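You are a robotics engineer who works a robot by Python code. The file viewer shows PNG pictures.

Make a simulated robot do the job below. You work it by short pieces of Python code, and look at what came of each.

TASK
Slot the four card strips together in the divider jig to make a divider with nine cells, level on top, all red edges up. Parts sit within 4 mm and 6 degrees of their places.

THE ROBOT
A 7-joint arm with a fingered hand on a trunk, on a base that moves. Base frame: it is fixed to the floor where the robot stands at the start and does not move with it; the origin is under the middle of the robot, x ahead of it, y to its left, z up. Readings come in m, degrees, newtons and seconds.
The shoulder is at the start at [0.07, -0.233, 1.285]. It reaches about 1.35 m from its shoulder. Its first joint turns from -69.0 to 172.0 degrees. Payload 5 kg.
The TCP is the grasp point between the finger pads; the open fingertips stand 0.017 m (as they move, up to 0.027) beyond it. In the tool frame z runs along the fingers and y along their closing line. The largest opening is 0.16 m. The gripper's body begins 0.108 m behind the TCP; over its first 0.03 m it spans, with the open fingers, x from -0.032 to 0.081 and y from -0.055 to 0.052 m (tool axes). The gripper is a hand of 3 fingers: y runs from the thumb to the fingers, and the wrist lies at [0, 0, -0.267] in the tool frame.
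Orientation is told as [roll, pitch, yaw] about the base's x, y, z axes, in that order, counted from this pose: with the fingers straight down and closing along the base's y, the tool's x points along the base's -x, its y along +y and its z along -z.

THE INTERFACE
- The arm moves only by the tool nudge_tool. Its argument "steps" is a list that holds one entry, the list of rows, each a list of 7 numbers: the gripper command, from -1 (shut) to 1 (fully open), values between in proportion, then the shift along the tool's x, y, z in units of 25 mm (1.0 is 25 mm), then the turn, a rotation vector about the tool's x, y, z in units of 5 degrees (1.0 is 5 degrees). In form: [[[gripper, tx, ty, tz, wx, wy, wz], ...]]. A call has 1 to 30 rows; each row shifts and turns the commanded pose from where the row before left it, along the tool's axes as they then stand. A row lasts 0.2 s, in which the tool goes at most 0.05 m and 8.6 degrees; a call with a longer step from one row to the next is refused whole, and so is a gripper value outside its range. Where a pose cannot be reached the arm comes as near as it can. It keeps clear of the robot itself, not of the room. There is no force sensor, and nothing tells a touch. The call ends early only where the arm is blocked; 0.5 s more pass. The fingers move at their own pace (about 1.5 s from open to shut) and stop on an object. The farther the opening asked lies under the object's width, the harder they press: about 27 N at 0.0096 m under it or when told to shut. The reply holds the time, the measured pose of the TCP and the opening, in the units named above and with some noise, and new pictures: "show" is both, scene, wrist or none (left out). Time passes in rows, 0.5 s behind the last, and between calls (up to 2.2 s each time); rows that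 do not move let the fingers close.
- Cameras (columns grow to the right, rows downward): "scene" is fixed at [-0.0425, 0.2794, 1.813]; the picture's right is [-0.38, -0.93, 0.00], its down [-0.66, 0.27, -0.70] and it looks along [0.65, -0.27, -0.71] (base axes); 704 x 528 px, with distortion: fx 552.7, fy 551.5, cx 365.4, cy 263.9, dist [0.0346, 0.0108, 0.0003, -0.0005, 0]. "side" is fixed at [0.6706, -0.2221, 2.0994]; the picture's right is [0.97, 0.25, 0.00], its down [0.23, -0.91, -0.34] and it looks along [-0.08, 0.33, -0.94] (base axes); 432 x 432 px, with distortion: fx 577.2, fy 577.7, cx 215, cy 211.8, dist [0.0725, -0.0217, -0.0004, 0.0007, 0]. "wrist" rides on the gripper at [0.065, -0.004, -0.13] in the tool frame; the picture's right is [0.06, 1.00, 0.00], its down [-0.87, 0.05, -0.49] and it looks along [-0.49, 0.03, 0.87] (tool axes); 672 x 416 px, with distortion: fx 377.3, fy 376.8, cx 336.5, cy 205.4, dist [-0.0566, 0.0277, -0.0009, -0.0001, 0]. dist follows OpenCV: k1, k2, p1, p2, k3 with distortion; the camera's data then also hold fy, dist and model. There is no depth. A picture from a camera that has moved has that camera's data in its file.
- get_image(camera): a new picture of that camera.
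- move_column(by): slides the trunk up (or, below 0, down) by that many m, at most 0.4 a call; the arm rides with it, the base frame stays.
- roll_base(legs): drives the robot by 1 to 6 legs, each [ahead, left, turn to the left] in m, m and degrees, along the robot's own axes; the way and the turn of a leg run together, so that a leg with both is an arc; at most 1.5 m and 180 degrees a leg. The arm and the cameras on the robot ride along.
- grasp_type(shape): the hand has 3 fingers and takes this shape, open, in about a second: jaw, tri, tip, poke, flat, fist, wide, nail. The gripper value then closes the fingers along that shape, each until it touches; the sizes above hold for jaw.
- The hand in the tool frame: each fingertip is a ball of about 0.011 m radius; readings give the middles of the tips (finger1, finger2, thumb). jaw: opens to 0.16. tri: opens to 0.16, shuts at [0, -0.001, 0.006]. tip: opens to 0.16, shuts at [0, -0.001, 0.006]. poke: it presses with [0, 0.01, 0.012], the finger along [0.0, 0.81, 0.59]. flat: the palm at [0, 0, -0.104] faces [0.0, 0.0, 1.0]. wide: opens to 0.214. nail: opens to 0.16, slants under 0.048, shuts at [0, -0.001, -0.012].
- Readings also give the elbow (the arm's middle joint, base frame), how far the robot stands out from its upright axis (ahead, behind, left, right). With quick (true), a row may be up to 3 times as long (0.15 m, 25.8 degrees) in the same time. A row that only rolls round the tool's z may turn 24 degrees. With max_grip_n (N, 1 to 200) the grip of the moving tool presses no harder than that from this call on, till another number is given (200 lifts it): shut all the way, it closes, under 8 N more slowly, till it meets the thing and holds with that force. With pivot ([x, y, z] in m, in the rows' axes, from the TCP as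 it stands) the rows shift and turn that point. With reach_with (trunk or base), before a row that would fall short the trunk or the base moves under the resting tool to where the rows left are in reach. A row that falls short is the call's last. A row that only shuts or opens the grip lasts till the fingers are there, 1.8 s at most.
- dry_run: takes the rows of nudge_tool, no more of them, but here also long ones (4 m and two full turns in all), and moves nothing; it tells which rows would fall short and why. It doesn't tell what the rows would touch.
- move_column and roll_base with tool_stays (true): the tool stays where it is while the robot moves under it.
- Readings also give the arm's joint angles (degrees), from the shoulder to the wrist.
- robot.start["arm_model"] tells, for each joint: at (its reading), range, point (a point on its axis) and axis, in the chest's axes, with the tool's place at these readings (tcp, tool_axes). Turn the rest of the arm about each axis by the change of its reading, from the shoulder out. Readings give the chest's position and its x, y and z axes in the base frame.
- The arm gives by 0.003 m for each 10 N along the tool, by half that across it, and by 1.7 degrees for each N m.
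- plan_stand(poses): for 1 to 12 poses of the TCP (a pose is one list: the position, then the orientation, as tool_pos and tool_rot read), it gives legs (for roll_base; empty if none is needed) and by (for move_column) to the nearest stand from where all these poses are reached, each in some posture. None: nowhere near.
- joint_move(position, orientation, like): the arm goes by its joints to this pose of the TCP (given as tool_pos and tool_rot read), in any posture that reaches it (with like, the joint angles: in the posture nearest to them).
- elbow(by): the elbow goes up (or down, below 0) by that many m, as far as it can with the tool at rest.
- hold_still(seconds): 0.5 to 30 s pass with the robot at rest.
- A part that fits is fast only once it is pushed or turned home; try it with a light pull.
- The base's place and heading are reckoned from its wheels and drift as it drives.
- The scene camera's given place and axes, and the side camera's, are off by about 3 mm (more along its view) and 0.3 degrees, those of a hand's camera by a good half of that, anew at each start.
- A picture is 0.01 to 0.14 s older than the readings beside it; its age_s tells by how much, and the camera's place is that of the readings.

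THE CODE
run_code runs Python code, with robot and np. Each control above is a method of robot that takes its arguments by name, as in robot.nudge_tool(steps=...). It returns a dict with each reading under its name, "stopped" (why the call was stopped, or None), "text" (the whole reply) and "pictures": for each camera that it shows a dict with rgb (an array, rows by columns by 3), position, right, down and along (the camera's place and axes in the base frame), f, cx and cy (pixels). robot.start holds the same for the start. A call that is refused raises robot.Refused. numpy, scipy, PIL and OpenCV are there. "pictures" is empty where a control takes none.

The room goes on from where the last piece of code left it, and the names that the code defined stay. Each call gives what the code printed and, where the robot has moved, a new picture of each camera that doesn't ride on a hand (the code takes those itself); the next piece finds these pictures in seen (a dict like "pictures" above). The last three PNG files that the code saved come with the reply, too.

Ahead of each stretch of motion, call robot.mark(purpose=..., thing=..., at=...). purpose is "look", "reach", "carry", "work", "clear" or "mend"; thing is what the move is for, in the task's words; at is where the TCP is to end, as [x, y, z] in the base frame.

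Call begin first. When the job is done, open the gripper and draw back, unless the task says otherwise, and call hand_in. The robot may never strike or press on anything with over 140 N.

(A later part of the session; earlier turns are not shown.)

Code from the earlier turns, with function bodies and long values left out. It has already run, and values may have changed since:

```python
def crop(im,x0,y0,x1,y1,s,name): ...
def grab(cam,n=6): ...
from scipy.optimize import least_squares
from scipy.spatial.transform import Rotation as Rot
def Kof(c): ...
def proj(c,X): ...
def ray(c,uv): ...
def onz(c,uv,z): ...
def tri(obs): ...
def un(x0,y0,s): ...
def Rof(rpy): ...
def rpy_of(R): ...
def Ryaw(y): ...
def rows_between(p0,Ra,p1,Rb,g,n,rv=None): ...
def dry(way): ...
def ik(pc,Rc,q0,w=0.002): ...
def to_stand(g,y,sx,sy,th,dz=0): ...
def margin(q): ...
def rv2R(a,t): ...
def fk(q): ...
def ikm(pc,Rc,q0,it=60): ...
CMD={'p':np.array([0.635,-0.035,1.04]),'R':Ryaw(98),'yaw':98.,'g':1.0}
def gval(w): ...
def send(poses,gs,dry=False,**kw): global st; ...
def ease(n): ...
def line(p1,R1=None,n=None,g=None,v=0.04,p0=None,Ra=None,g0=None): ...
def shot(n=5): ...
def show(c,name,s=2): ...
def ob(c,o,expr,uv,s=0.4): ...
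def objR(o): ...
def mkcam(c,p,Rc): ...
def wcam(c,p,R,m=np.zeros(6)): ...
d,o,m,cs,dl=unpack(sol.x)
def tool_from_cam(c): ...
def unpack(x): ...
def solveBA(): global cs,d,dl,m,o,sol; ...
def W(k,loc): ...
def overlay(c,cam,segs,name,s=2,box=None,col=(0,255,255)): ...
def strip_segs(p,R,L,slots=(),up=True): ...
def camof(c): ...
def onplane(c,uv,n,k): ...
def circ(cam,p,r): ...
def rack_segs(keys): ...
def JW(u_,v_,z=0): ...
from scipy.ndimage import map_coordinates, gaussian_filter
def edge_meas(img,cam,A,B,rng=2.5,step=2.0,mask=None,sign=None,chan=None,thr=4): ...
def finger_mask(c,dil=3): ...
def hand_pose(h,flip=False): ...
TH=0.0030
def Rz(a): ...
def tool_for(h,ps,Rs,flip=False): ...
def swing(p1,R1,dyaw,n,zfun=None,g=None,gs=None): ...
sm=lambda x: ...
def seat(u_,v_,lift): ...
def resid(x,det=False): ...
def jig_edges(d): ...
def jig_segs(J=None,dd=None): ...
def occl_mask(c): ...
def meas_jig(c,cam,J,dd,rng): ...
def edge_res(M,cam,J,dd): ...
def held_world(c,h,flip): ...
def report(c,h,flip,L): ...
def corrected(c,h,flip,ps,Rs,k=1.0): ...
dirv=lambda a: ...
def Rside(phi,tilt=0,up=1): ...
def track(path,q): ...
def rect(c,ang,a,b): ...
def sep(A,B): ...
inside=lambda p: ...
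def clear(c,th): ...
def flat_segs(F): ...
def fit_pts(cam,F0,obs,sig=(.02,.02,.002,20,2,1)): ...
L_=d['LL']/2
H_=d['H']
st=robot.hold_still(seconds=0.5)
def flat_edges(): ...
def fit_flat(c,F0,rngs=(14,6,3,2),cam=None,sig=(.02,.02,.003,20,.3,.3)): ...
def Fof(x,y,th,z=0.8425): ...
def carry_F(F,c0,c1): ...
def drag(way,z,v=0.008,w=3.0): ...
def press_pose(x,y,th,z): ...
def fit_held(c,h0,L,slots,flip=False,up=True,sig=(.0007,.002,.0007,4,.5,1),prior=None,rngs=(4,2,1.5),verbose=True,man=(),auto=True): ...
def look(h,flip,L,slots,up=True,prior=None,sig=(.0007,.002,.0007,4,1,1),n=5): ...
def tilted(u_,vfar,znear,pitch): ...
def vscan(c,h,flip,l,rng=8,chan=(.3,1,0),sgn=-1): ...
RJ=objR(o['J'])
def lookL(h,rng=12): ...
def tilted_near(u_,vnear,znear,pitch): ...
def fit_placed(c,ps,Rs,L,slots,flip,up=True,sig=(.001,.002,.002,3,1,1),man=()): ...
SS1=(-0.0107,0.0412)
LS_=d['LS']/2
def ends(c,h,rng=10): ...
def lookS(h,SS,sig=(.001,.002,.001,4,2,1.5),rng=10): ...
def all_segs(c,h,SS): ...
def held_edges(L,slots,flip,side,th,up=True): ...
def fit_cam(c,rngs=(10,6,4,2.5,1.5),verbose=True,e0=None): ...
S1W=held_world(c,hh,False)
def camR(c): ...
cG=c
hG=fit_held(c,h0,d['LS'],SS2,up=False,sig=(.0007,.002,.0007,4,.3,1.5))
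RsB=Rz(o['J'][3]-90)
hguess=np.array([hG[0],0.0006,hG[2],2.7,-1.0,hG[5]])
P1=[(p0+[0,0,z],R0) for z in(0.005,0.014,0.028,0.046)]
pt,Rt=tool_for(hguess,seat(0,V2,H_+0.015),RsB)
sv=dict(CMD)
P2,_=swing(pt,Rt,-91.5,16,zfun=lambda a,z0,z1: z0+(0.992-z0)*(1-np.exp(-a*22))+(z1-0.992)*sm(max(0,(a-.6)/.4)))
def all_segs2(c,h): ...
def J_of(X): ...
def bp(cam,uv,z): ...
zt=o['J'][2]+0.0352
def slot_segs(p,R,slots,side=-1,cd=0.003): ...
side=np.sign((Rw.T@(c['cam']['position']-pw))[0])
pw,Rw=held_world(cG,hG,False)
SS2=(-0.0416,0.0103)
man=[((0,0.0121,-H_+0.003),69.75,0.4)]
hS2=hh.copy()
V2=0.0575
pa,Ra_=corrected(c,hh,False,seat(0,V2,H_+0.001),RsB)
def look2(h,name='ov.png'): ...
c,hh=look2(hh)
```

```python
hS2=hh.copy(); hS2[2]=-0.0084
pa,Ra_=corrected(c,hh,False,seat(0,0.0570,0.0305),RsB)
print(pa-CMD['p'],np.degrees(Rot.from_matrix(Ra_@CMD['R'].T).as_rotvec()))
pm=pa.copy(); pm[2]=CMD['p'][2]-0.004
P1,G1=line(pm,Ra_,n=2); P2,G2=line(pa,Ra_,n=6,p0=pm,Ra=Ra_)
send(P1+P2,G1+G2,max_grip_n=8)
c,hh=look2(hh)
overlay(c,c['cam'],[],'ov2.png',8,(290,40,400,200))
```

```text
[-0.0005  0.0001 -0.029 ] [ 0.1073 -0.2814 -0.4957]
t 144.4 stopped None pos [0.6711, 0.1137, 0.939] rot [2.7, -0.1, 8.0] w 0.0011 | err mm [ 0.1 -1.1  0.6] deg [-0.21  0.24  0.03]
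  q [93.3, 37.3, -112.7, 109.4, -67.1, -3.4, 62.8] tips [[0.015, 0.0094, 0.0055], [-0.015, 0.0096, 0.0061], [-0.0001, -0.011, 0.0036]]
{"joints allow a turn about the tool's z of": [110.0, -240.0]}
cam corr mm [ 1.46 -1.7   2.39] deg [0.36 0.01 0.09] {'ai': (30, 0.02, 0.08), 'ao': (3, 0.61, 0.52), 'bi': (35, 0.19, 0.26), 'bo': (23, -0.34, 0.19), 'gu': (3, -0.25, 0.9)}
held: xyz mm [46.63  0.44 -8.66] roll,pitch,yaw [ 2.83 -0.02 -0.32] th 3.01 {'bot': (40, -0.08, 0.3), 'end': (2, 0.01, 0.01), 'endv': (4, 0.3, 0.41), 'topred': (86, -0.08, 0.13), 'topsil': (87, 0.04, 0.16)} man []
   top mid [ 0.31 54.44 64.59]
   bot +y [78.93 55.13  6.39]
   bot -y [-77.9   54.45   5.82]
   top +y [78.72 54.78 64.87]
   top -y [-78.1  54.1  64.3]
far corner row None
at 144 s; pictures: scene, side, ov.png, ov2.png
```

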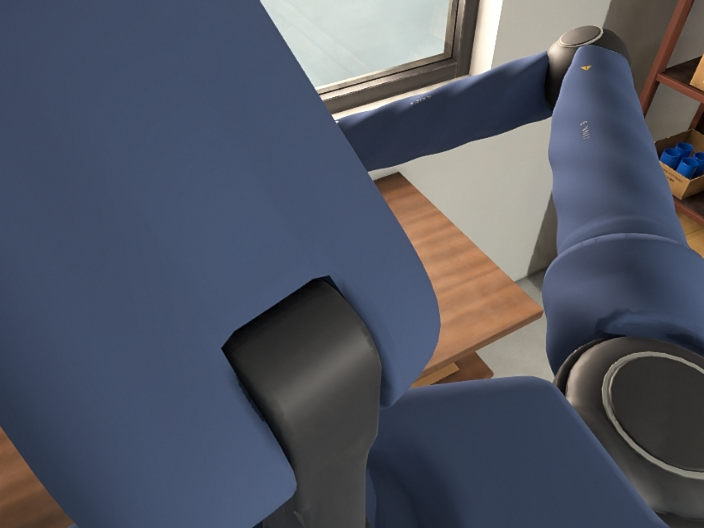

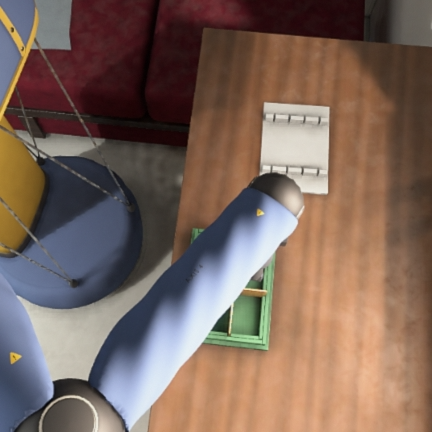

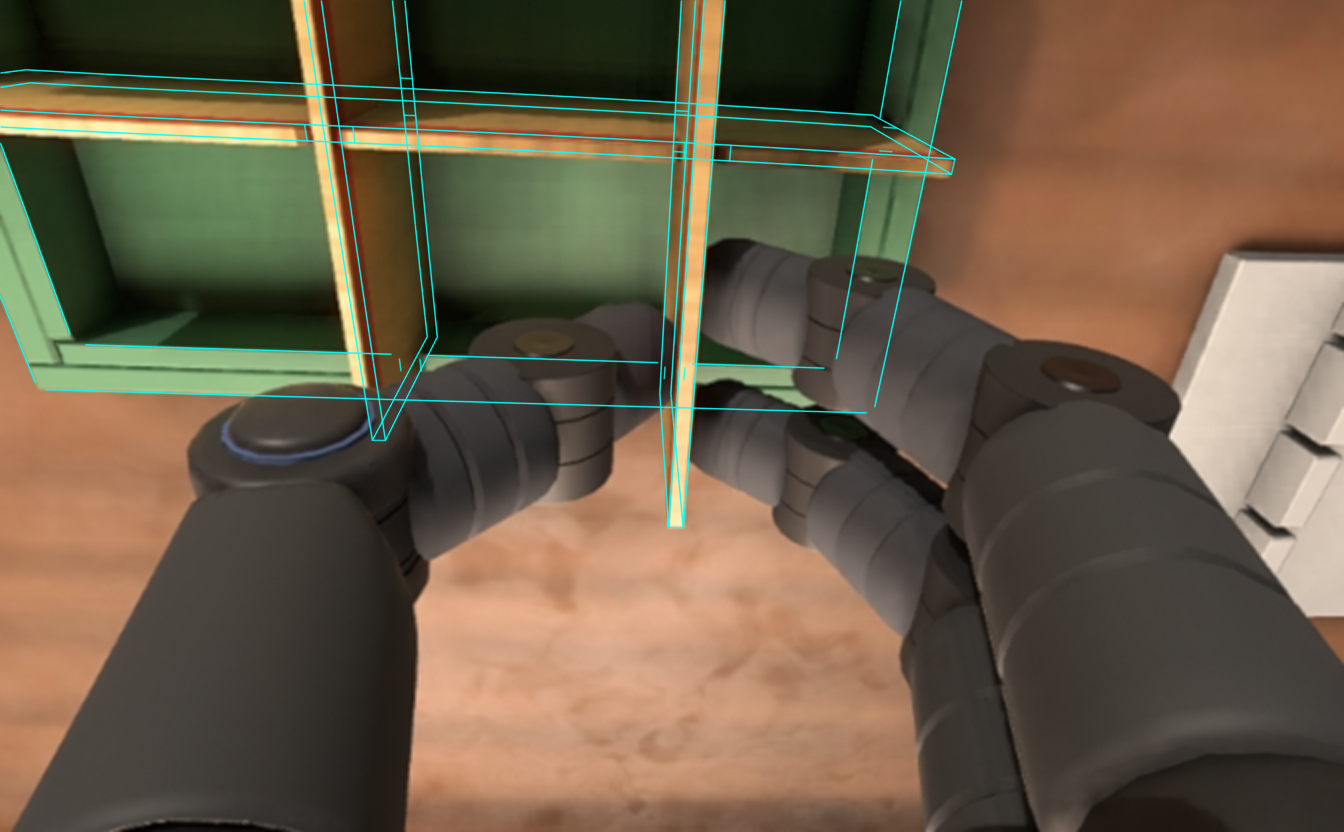

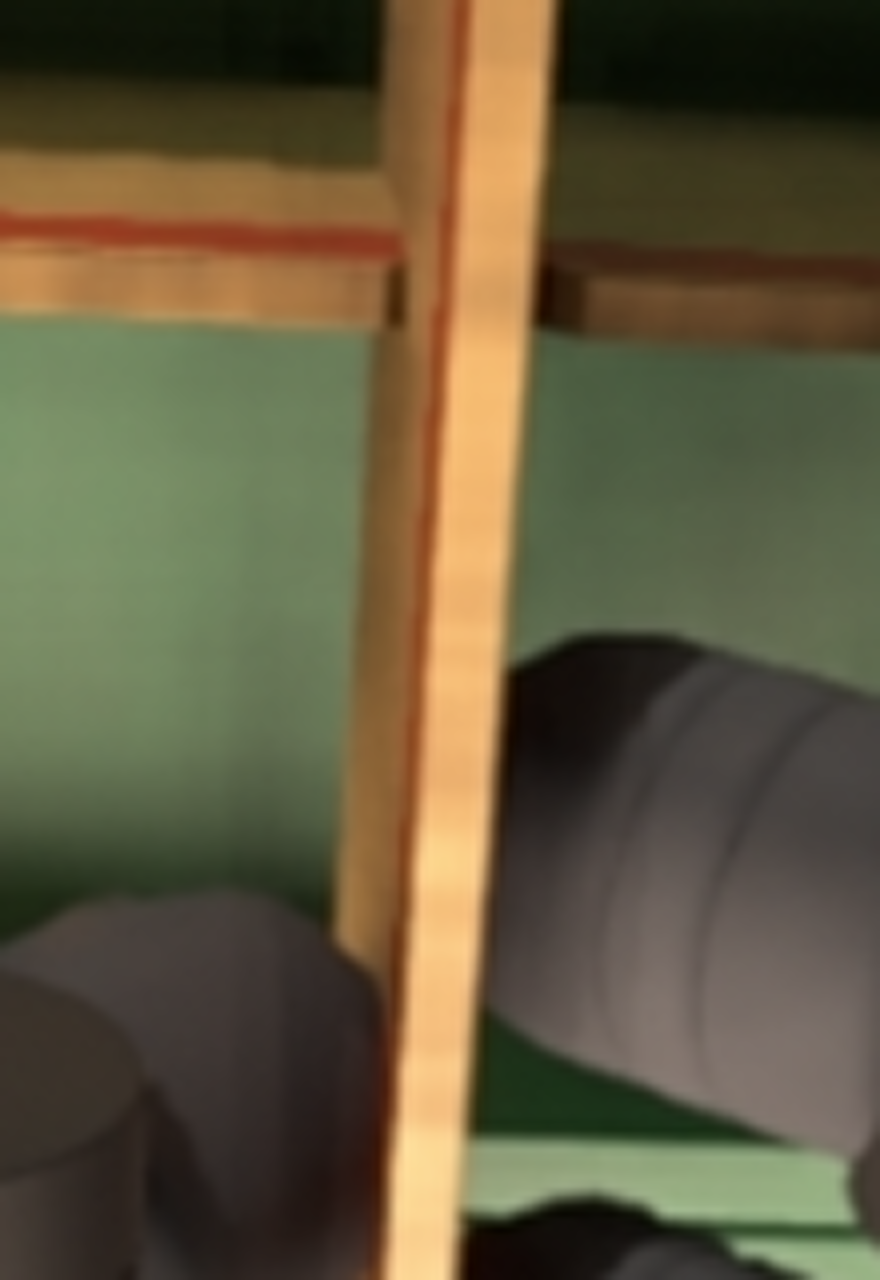

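```python
pa=CMD['p']+RJ@np.array([-0.0003,0.0022,-0.0035])
Rn=Rz(-0.2)@CMD['R']
pm=pa.copy(); pm[2]=CMD['p'][2]-0.0008
send([(pm,Rn),(pa,Rn)],[-1,-1],max_grip_n=8)
c,hh=look2(hh)
overlay(c,c['cam'],[],'ov2.png',8,(290,40,400,200))
```

```text
t 145.1 stopped None pos [0.6688, 0.1165, 0.936] rot [2.7, -0.2, 7.9] w 0.0011 | err mm [-1.6 -0.4  1.1] deg [-0.2   0.14  0.13]
  q [93.0, 37.0, -112.7, 109.4, -67.0, -3.8, 63.1] tips [[0.015, 0.0094, 0.0055], [-0.015, 0.0096, 0.0061], [-0.0001, -0.011, 0.0036]]
{"joints allow a turn about the tool's z of": [110.0, -240.0]}
cam corr mm [0.99 0.14 0.77] deg [0.23 0.13 0.05] {'ai': (34, -0.03, 0.1), 'ao': (2, 0.06, 0.08), 'bi': (27, 0.43, 0.34), 'bo': (23, -0.27, 0.09), 'gu': (3, 0.55, 0.32)}
held: xyz mm [46.62  0.3  -8.68] roll,pitch,yaw [ 3.    0.04 -0.53] th 3.01 {'bot': (40, -0.05, 0.21), 'end': (2, 0.01, 0.01), 'endv': (7, 0.36, 0.31), 'topred': (86, -0.09, 0.13), 'topsil': (86, 0.03, 0.18)} man []
   top mid [-0.4  58.36 60.89]
   bot +y [78.06 58.82  2.46]
   bot -y [-78.79  57.89   2.35]
   top +y [78.03 58.82 60.94]
   top -y [-78.82  57.89  60.83]
far corner row 263.39985905268435
at 145 s; pictures: scene, side, ov.png, ov2.png
```

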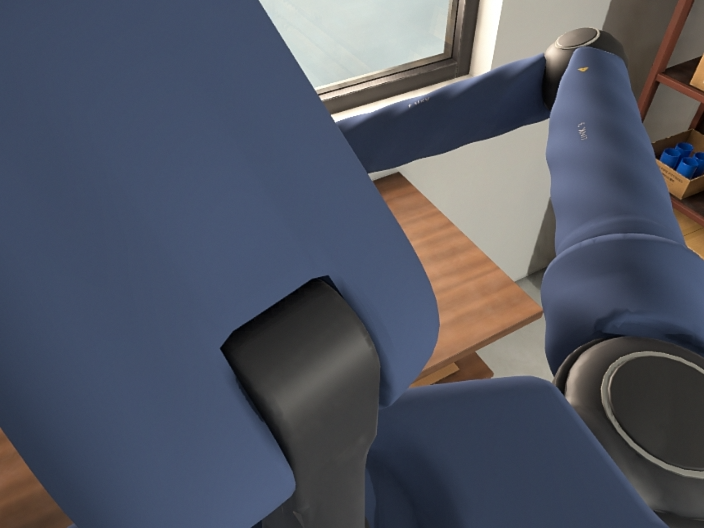

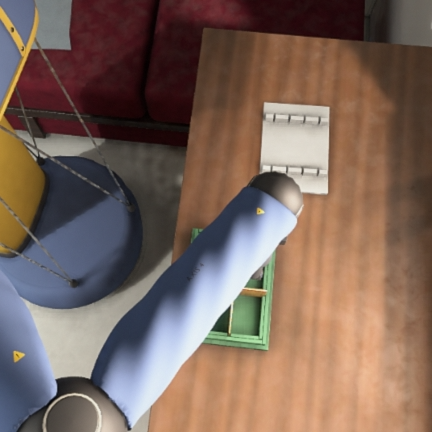

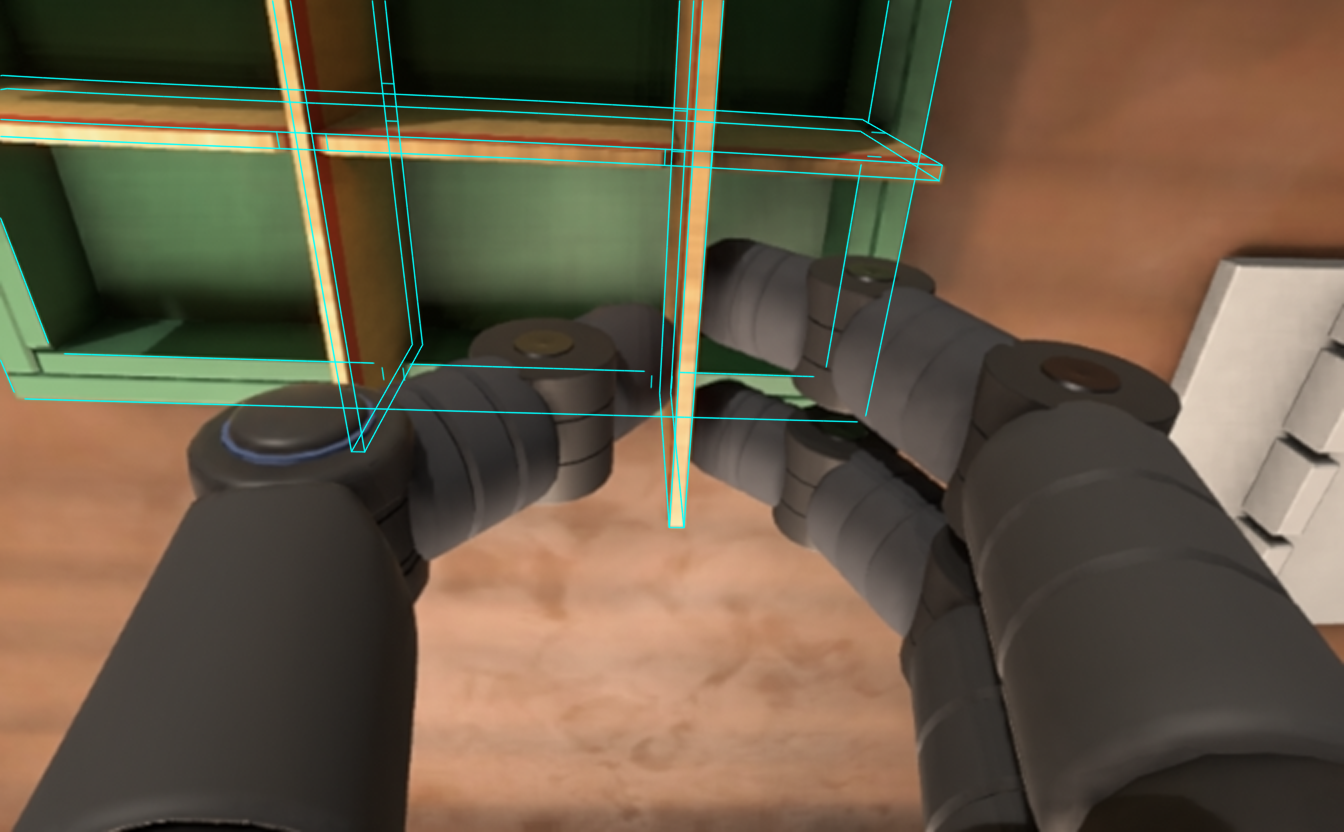

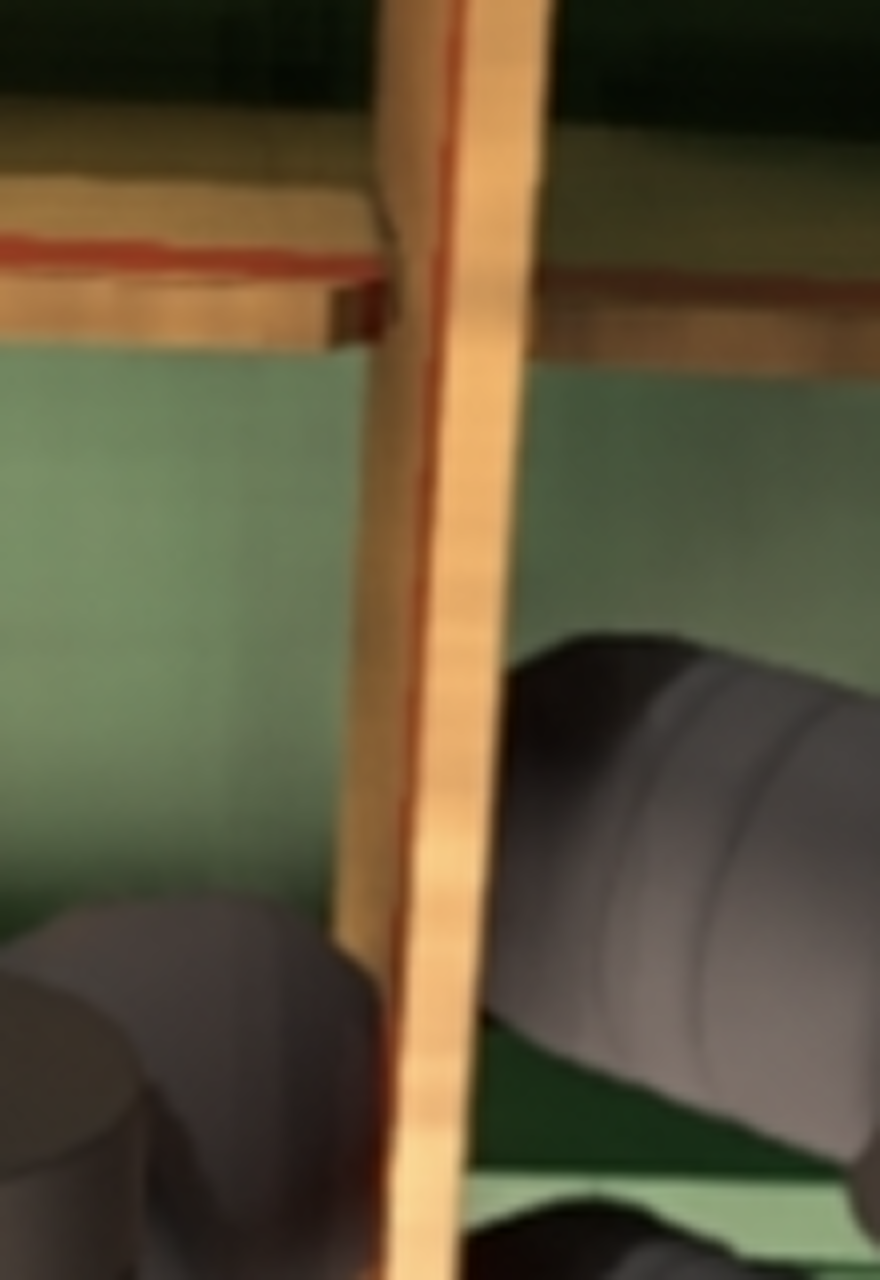

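```python
cprev=c
pa=CMD['p']+RJ@np.array([0.0002,0.0,-0.0075])
send(*line(pa,n=3),max_grip_n=8)
c,hh=look2(hh)
def topprof(c,h):
    cam=wcam(c,np.zeros(3),np.eye(3),m); p,R=hand_pose(h,False); ys=np.arange(-0.018,0.076,0.0001)
    q=proj(cam,p+np.c_[0*ys,ys,0*ys]@R.T); g=c['f32'].sum(2)
    pr=np.mean([map_coordinates(g,[q[:,1],q[:,0]+e],order=1,mode='nearest') for e in(-1.5,0,1.5)],0)
    from scipy.ndimage import gaussian_filter1d as gf
    return ys,gf(pr,3)/gf(pr,30)-1
def shift(c0,h0,c1,h1):
    ys,a=topprof(c0,h0); _,b=topprof(c1,h1); out=[]
    for i0,i1 in((40,330),(330,620),(620,890)):
        cc=[np.corrcoef(a[i0:i1],b[i0+k:i1+k])[0,1] for k in range(-30,31)]; out.append(((np.argmax(cc)-30)/10,round(max(cc),2)))
    return out
hx=hh.copy(); print('texture shift mm',shift(cprev,hx,c,hx))
overlay(c,c['cam'],[],'ov2.png',8,(290,40,400,200))
```

```text
t 146.0 stopped None pos [0.671, 0.1162, 0.9273] rot [2.8, -0.2, 7.9] w 0.0011 | err mm [ 0.4 -0.7 -0.1] deg [-0.1   0.15  0.13]
  q [92.4, 36.9, -112.8, 108.9, -66.7, -4.2, 62.6] tips [[0.015, 0.0094, 0.0055], [-0.015, 0.0096, 0.0061], [-0.0001, -0.011, 0.0036]]
{"joints allow a turn about the tool's z of": [110.0, -240.0]}
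cam corr mm [ 0.07 -1.23  1.67] deg [0.56 0.26 0.12] {'ai': (29, 0.0, 0.09), 'ao': (1, -0.27, 0.0), 'bi': (21, 0.4, 0.27), 'bo': (23, -0.23, 0.17)}
held: xyz mm [46.61  0.43 -8.71] roll,pitch,yaw [ 2.8   0.05 -0.34] th 3.01 {'bot': (38, -0.01, 0.27), 'end': (2, 0.01, 0.0), 'endv': (5, 0.27, 0.28), 'topred': (86, -0.09, 0.13), 'topsil': (86, 0.03, 0.16)} man []
   top mid [ 0.18 56.64 54.09]
   bot +y [78.56 57.65 -4.44]
   bot -y [-78.28  56.72  -4.34]
   top +y [78.6  57.1  54.03]
   top -y [-78.24  56.17  54.14]
far corner row 263.487184666122
texture shift mm [(np.float64(0.0), np.float64(0.99)), (np.float64(0.0), np.float64(0.99)), (np.float64(0.0), np.float64(0.98))]
at 146 s; pictures: scene, side, ov.png, ov2.png
```

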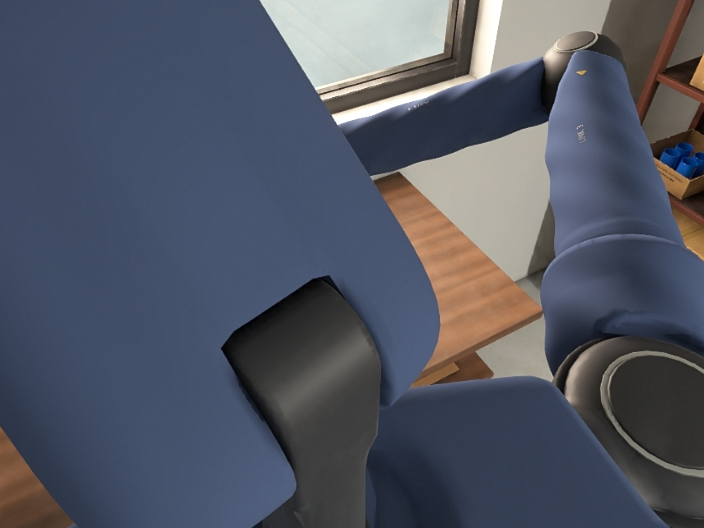

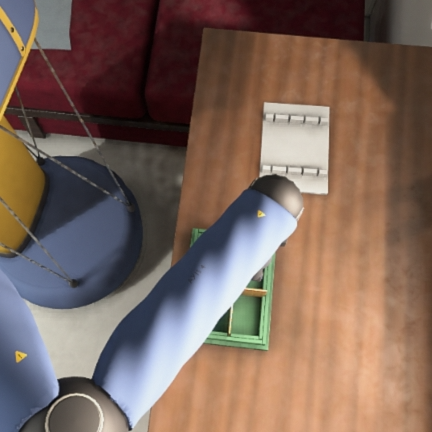

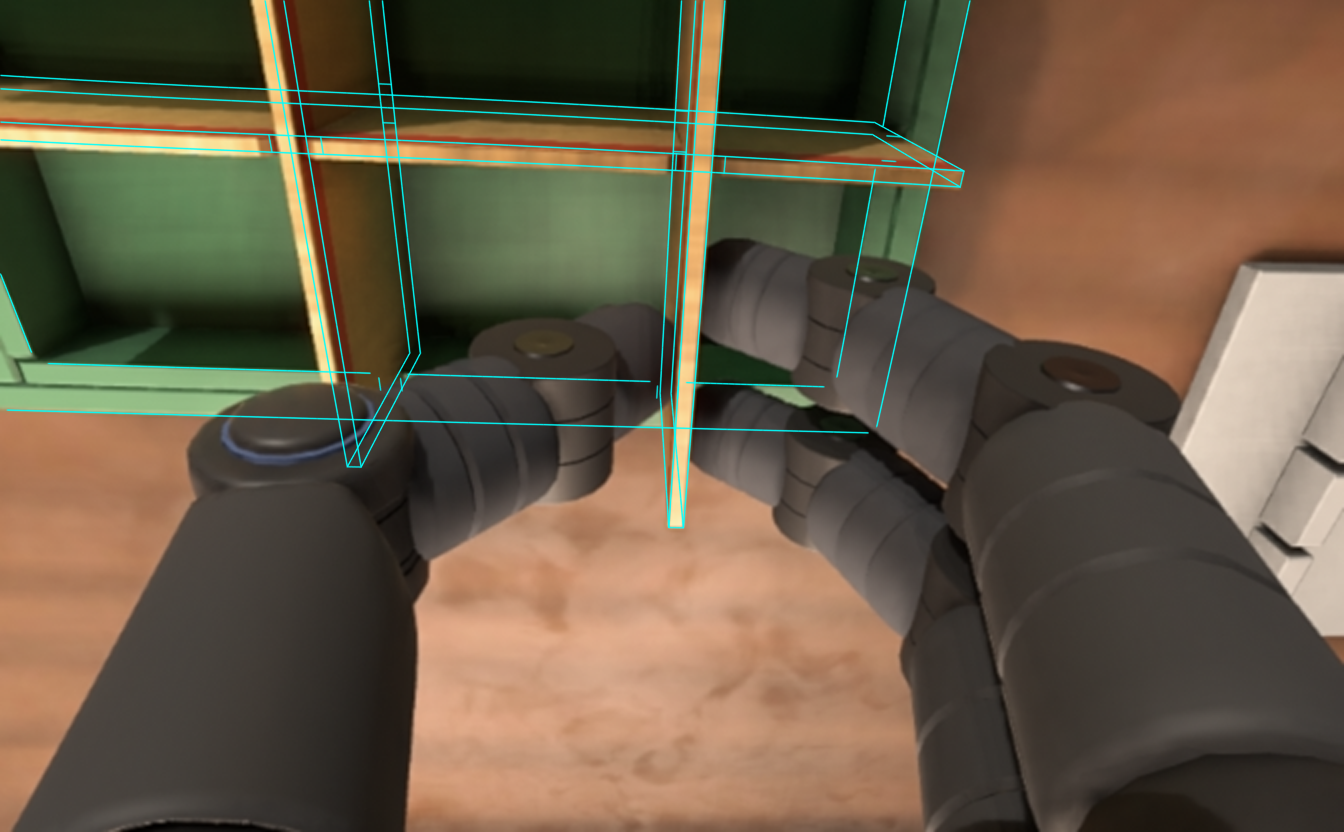

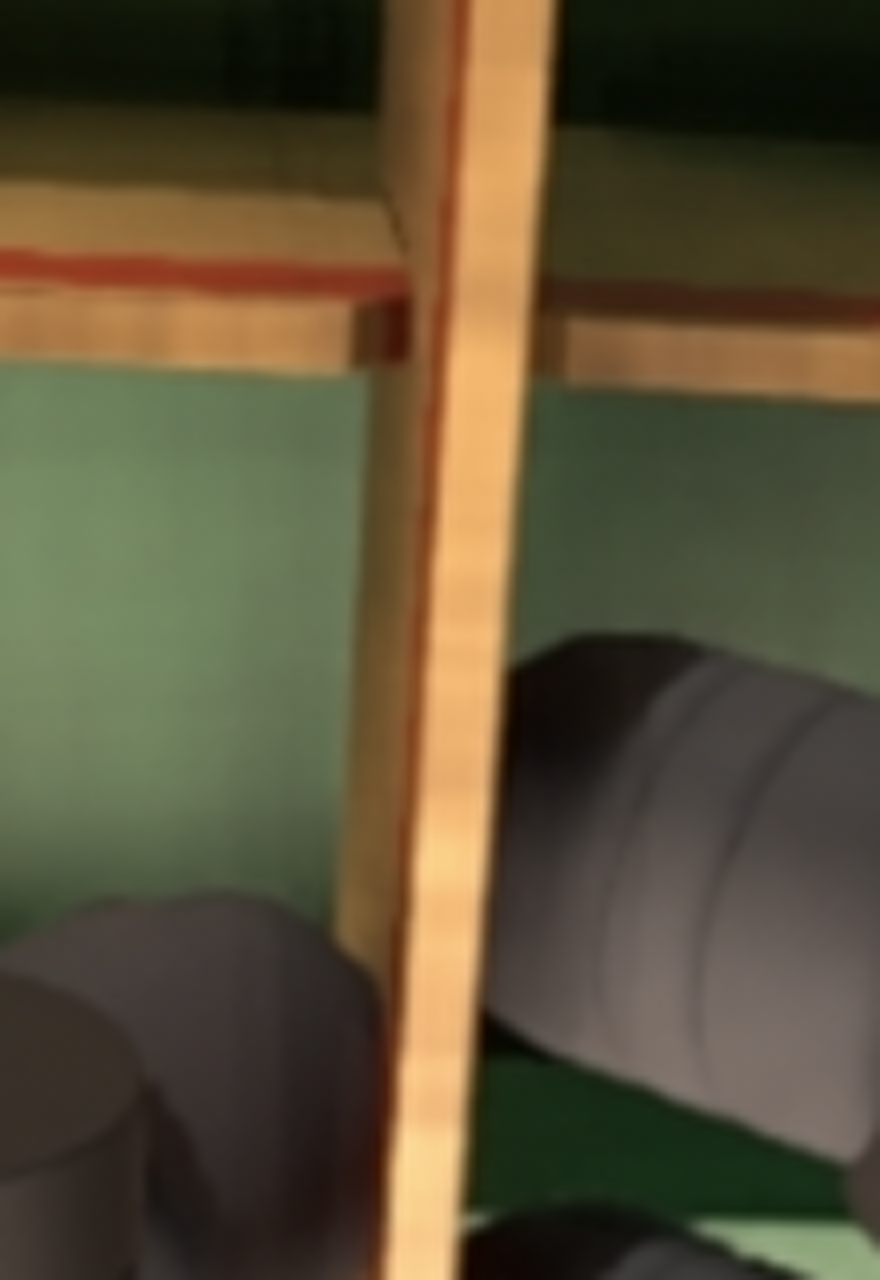

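```python
cprev=c
pa=CMD['p']+RJ@np.array([0.0,0.0002,-0.0175])
send(*line(pa,n=6),max_grip_n=8)
c,hh=look2(hh)
print('texture shift mm',shift(cprev,hx,c,hx))
overlay(c,c['cam'],[],'ov2.png',8,(290,40,400,200)); show(c,'raw.png')
```

```text
t 147.5 stopped None pos [0.67, 0.1167, 0.9113] rot [2.8, -0.2, 7.9] w 0.0011 | err mm [-0.6 -0.4  1.4] deg [-0.1   0.15  0.13]
  q [90.3, 36.5, -113.3, 107.5, -65.3, -5.8, 61.6] tips [[0.015, 0.0094, 0.0055], [-0.015, 0.0096, 0.0061], [-0.0001, -0.011, 0.0036]]
{"joints allow a turn about the tool's z of": [110.0, -240.0]}
cam corr mm [ 0.02 -0.74  1.95] deg [0.43 0.2  0.08] {'ai': (24, -0.0, 0.12), 'ao': (4, -0.26, 0.04), 'bi': (11, 0.67, 0.09), 'bo': (23, -0.4, 0.63), 'gu': (2, 0.43, 0.5)}
held: xyz mm [46.76  0.5  -8.6 ] roll,pitch,yaw [ 2.97  0.03 -0.3 ] th 3.02 {'bot': (23, -0.08, 0.5), 'end': (2, 0.01, 0.01), 'endv': (10, 0.22, 0.4), 'topred': (86, -0.14, 0.17), 'topsil': (87, 0.04, 0.16)} man []
   top mid [ 0.18 56.96 37.54]
   bot +y [ 78.69  57.44 -20.83]
   bot -y [-78.15  57.08 -21.07]
   top +y [78.6  57.14 37.66]
   top -y [-78.24  56.78  37.42]
far corner row 262.8008652146568
texture shift mm [(np.float64(0.1), np.float64(0.97)), (np.float64(0.0), np.float64(0.99)), (np.float64(0.0), np.float64(0.98))]
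at 147 s; pictures: scene, side, ov.png, ov2.png, raw.png
```

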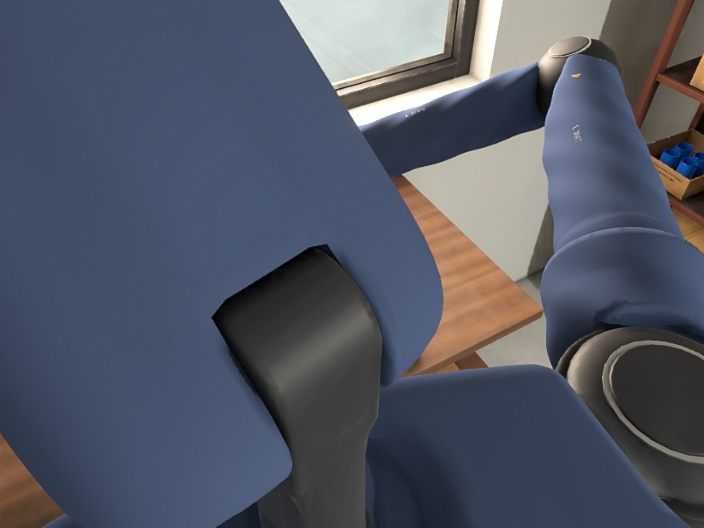

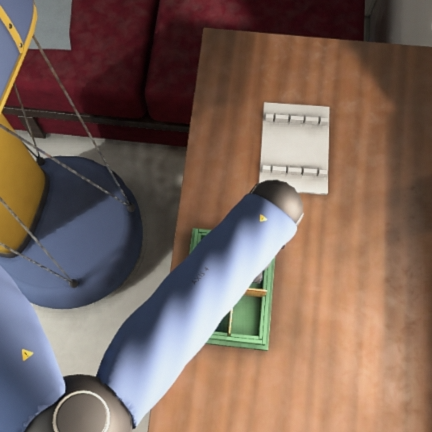

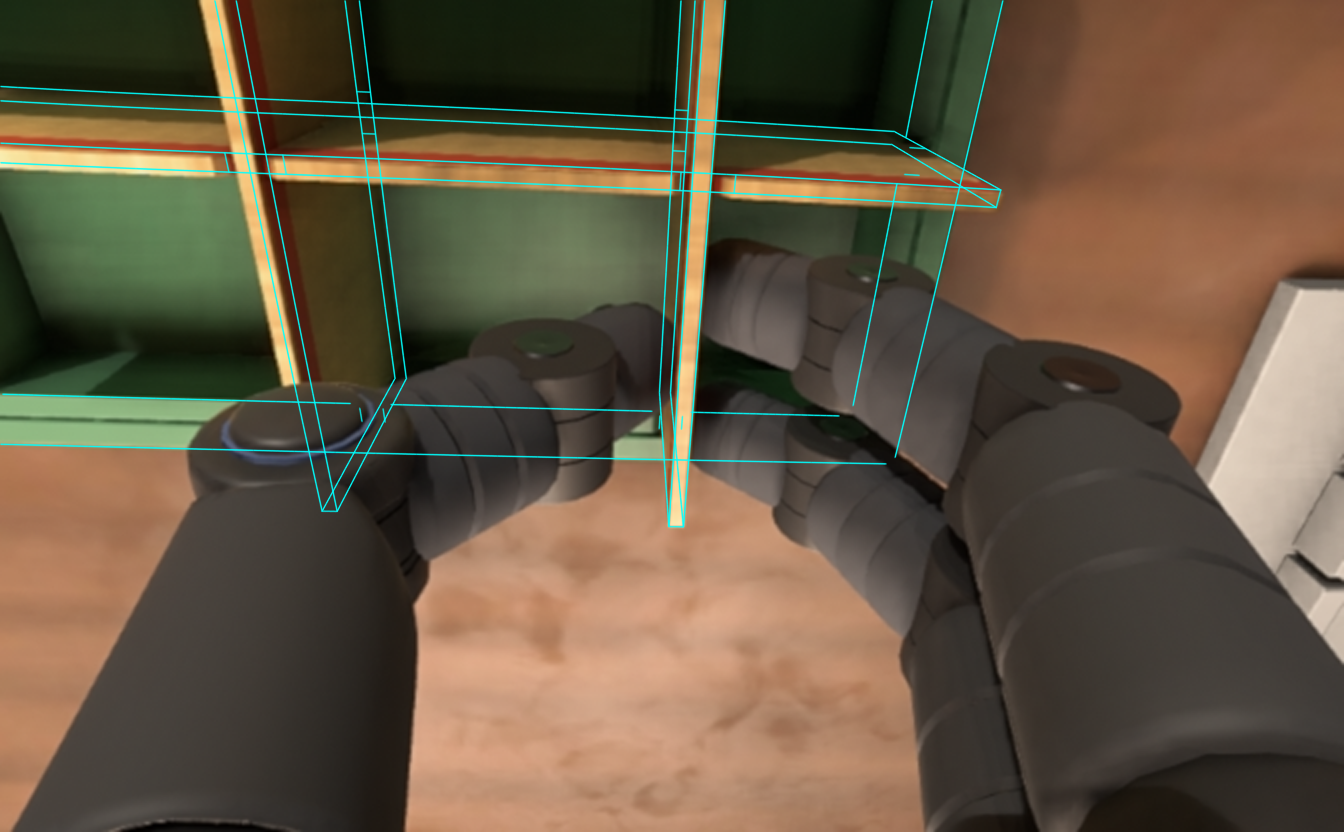

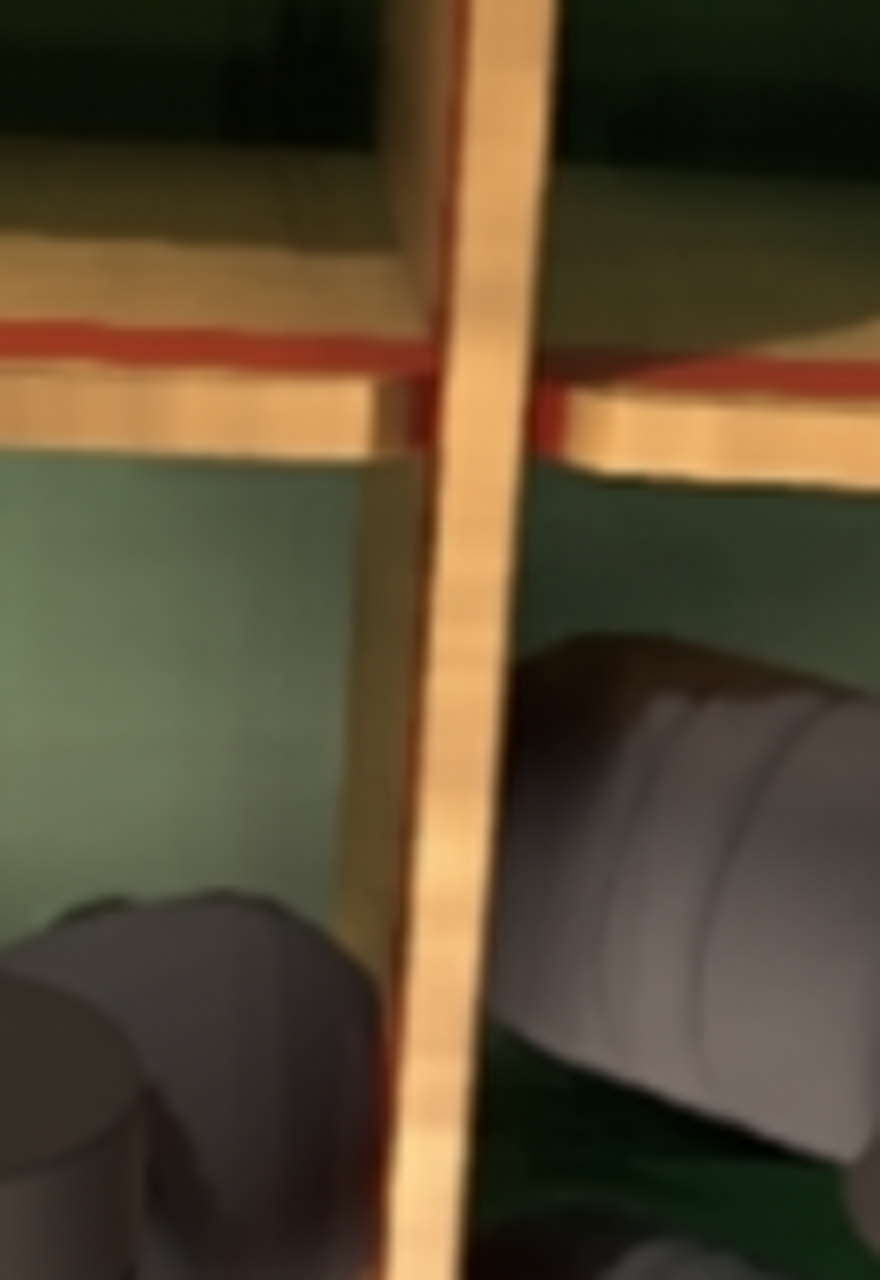

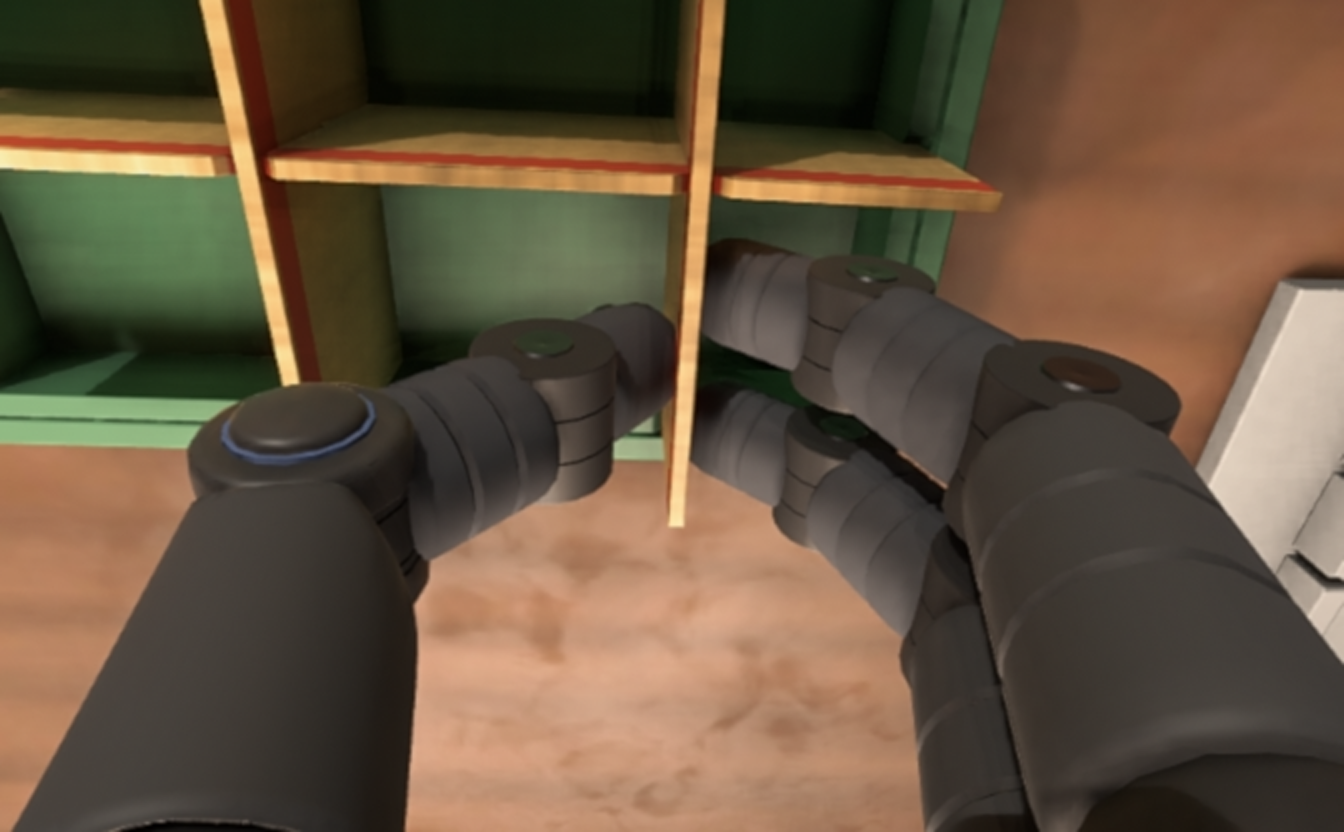

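```python
S2W=held_world(c,hh,False)
g16=gval(0.016); q0=CMD['p'].copy(); Rc=CMD['R'].copy()
end=JW(-0.075,0.005,0); end[2]=1.04; Re=Ryaw(8.2)
robot.mark(purpose='clear',thing='second short card strip',at=[float(a) for a in end])
Pp=[(q0.copy(),Rc)]+[(q0+[0,0,z],Rc) for z in(0.008,0.024,0.045)]; Gg=[g16]*4
q1=Pp[-1][0]; rv=Rot.from_matrix(Rc.T@Re).as_rotvec(); n=8
for i in range(1,n+1):
    t=1-(1-i/n)**1.4
    pq=q1+(end-q1)*t**1.6; pq[2]=q1[2]+(end[2]-q1[2])*(1-(1-t)**1.7)
    Pp.append((pq,Rc@Rot.from_rotvec(rv*t).as_matrix())); Gg.append(g16+(1-g16)*min(1,i/6))
print(np.round([p for p,_ in Pp],3))
print(send(Pp,Gg,dry=True)['text'])
send(Pp,Gg,max_grip_n=8)
c=shot(5); show(c,'raw.png')
```

```text
[[0.671 0.117 0.91 ]
 [0.671 0.117 0.918]
 [0.671 0.117 0.934]
 [0.671 0.117 0.955]
 [0.664 0.113 0.978]
 [0.651 0.105 0.997]
 [0.635 0.095 1.012]
 [0.617 0.084 1.024]
 [0.599 0.073 1.032]
 [0.581 0.062 1.037]
 [0.566 0.053 1.039]
 [0.556 0.047 1.04 ]]
every row is in reach
fingertips at the last pose, as now bent (base frame): [[0.54, 0.055, 1.035], [0.57, 0.059, 1.035], [0.558, 0.036, 1.037]]
t 151.2 stopped None pos [0.5569, 0.0468, 1.0418] rot [0.2, 0.2, 8.3] w 0.1562 | err mm [ 0.5 -0.1  1.8] deg [0.17 0.23 0.1 ]
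  q [105.2, 46.2, -116.9, 128.7, -71.3, -1.5, 71.7] tips [[0.0138, 0.0879, 0.0073], [-0.0147, 0.0882, 0.0068], [-0.0004, -0.0889, 0.006]]
{"joints allow a turn about the tool's z of": [100.0, -240.0]}
at 151 s; pictures: scene, side, raw.png
```

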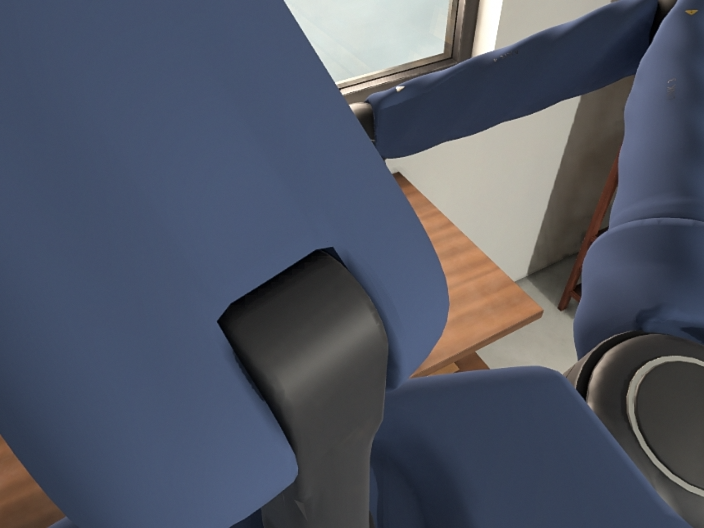

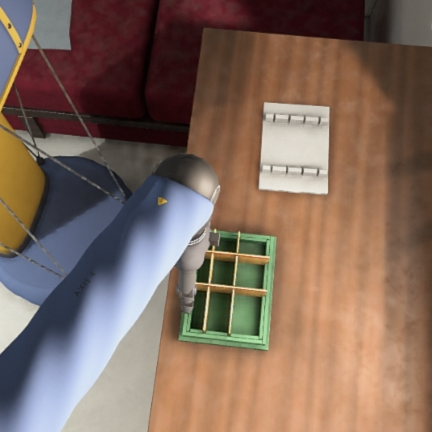

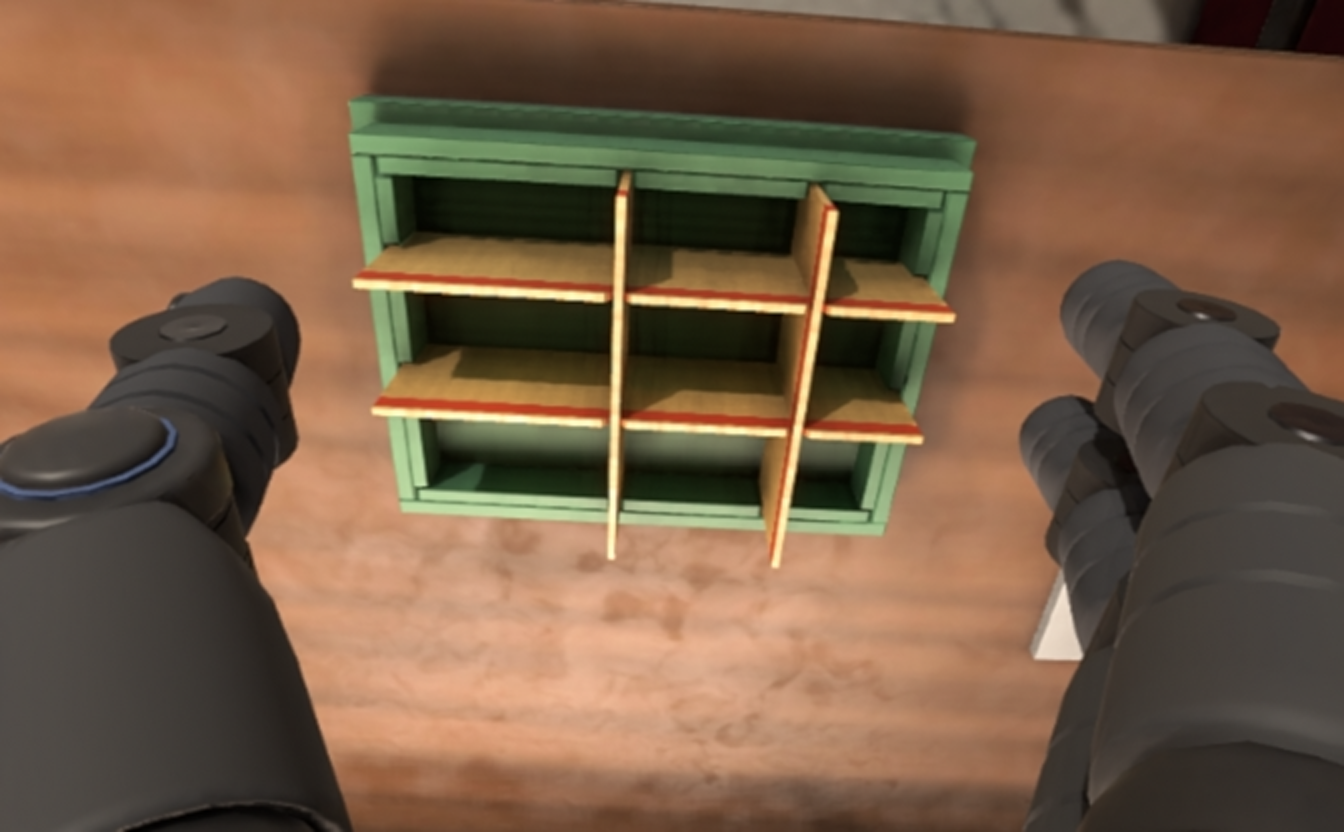

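```python
_om=occl_mask
def occl_mask(c):
    mk=np.zeros(c['rgb'].shape[:2],bool); mk[:,:160]=True; mk[:,500:]=True; return mk
fit_cam(c,rngs=(4,2.5,1.5))
zt=-d['h']+d['H']+0.0005
segs=jig_segs()
for u_ in(0.0103,-0.0416): segs+=[(JW(u_+s*.0015,-L_,zt),JW(u_+s*.0015,L_,zt)) for s in(-1,1)]+[(JW(u_-.0015,s*L_,zt),JW(u_+.0015,s*L_,zt)) for s in(-1,1)]
for v_ in(-0.0143,0.0578): segs+=[(JW(-LS_,v_+s*.0015,zt),JW(LS_,v_+s*.0015,zt)) for s in(-1,1)]+[(JW(s*LS_,v_-.0015,zt),JW(s*LS_,v_+.0015,zt)) for s in(-1,1)]
overlay(c,c['cam'],segs,'ov.png',4,(165,40,495,295)); overlay(c,c['cam'],[],'ov2.png',4,(165,40,495,295))
print(L_,LS_,zt)
```

```text
cam corr mm [-0.51  0.49  1.01] deg [ 0.11 -0.34  0.03] {'ai': (82, 0.17, 0.19), 'ao': (107, -0.13, 0.22), 'bi': (43, 0.16, 0.37), 'bo': (64, -0.04, 0.12), 'gu': (12, 0.34, 0.89), 'gv': (13, 0.3, 0.96)}
0.10834744368339881 0.07842107859376005 0.03518250401343239
at 151 s; pictures: ov.png, ov2.png
```

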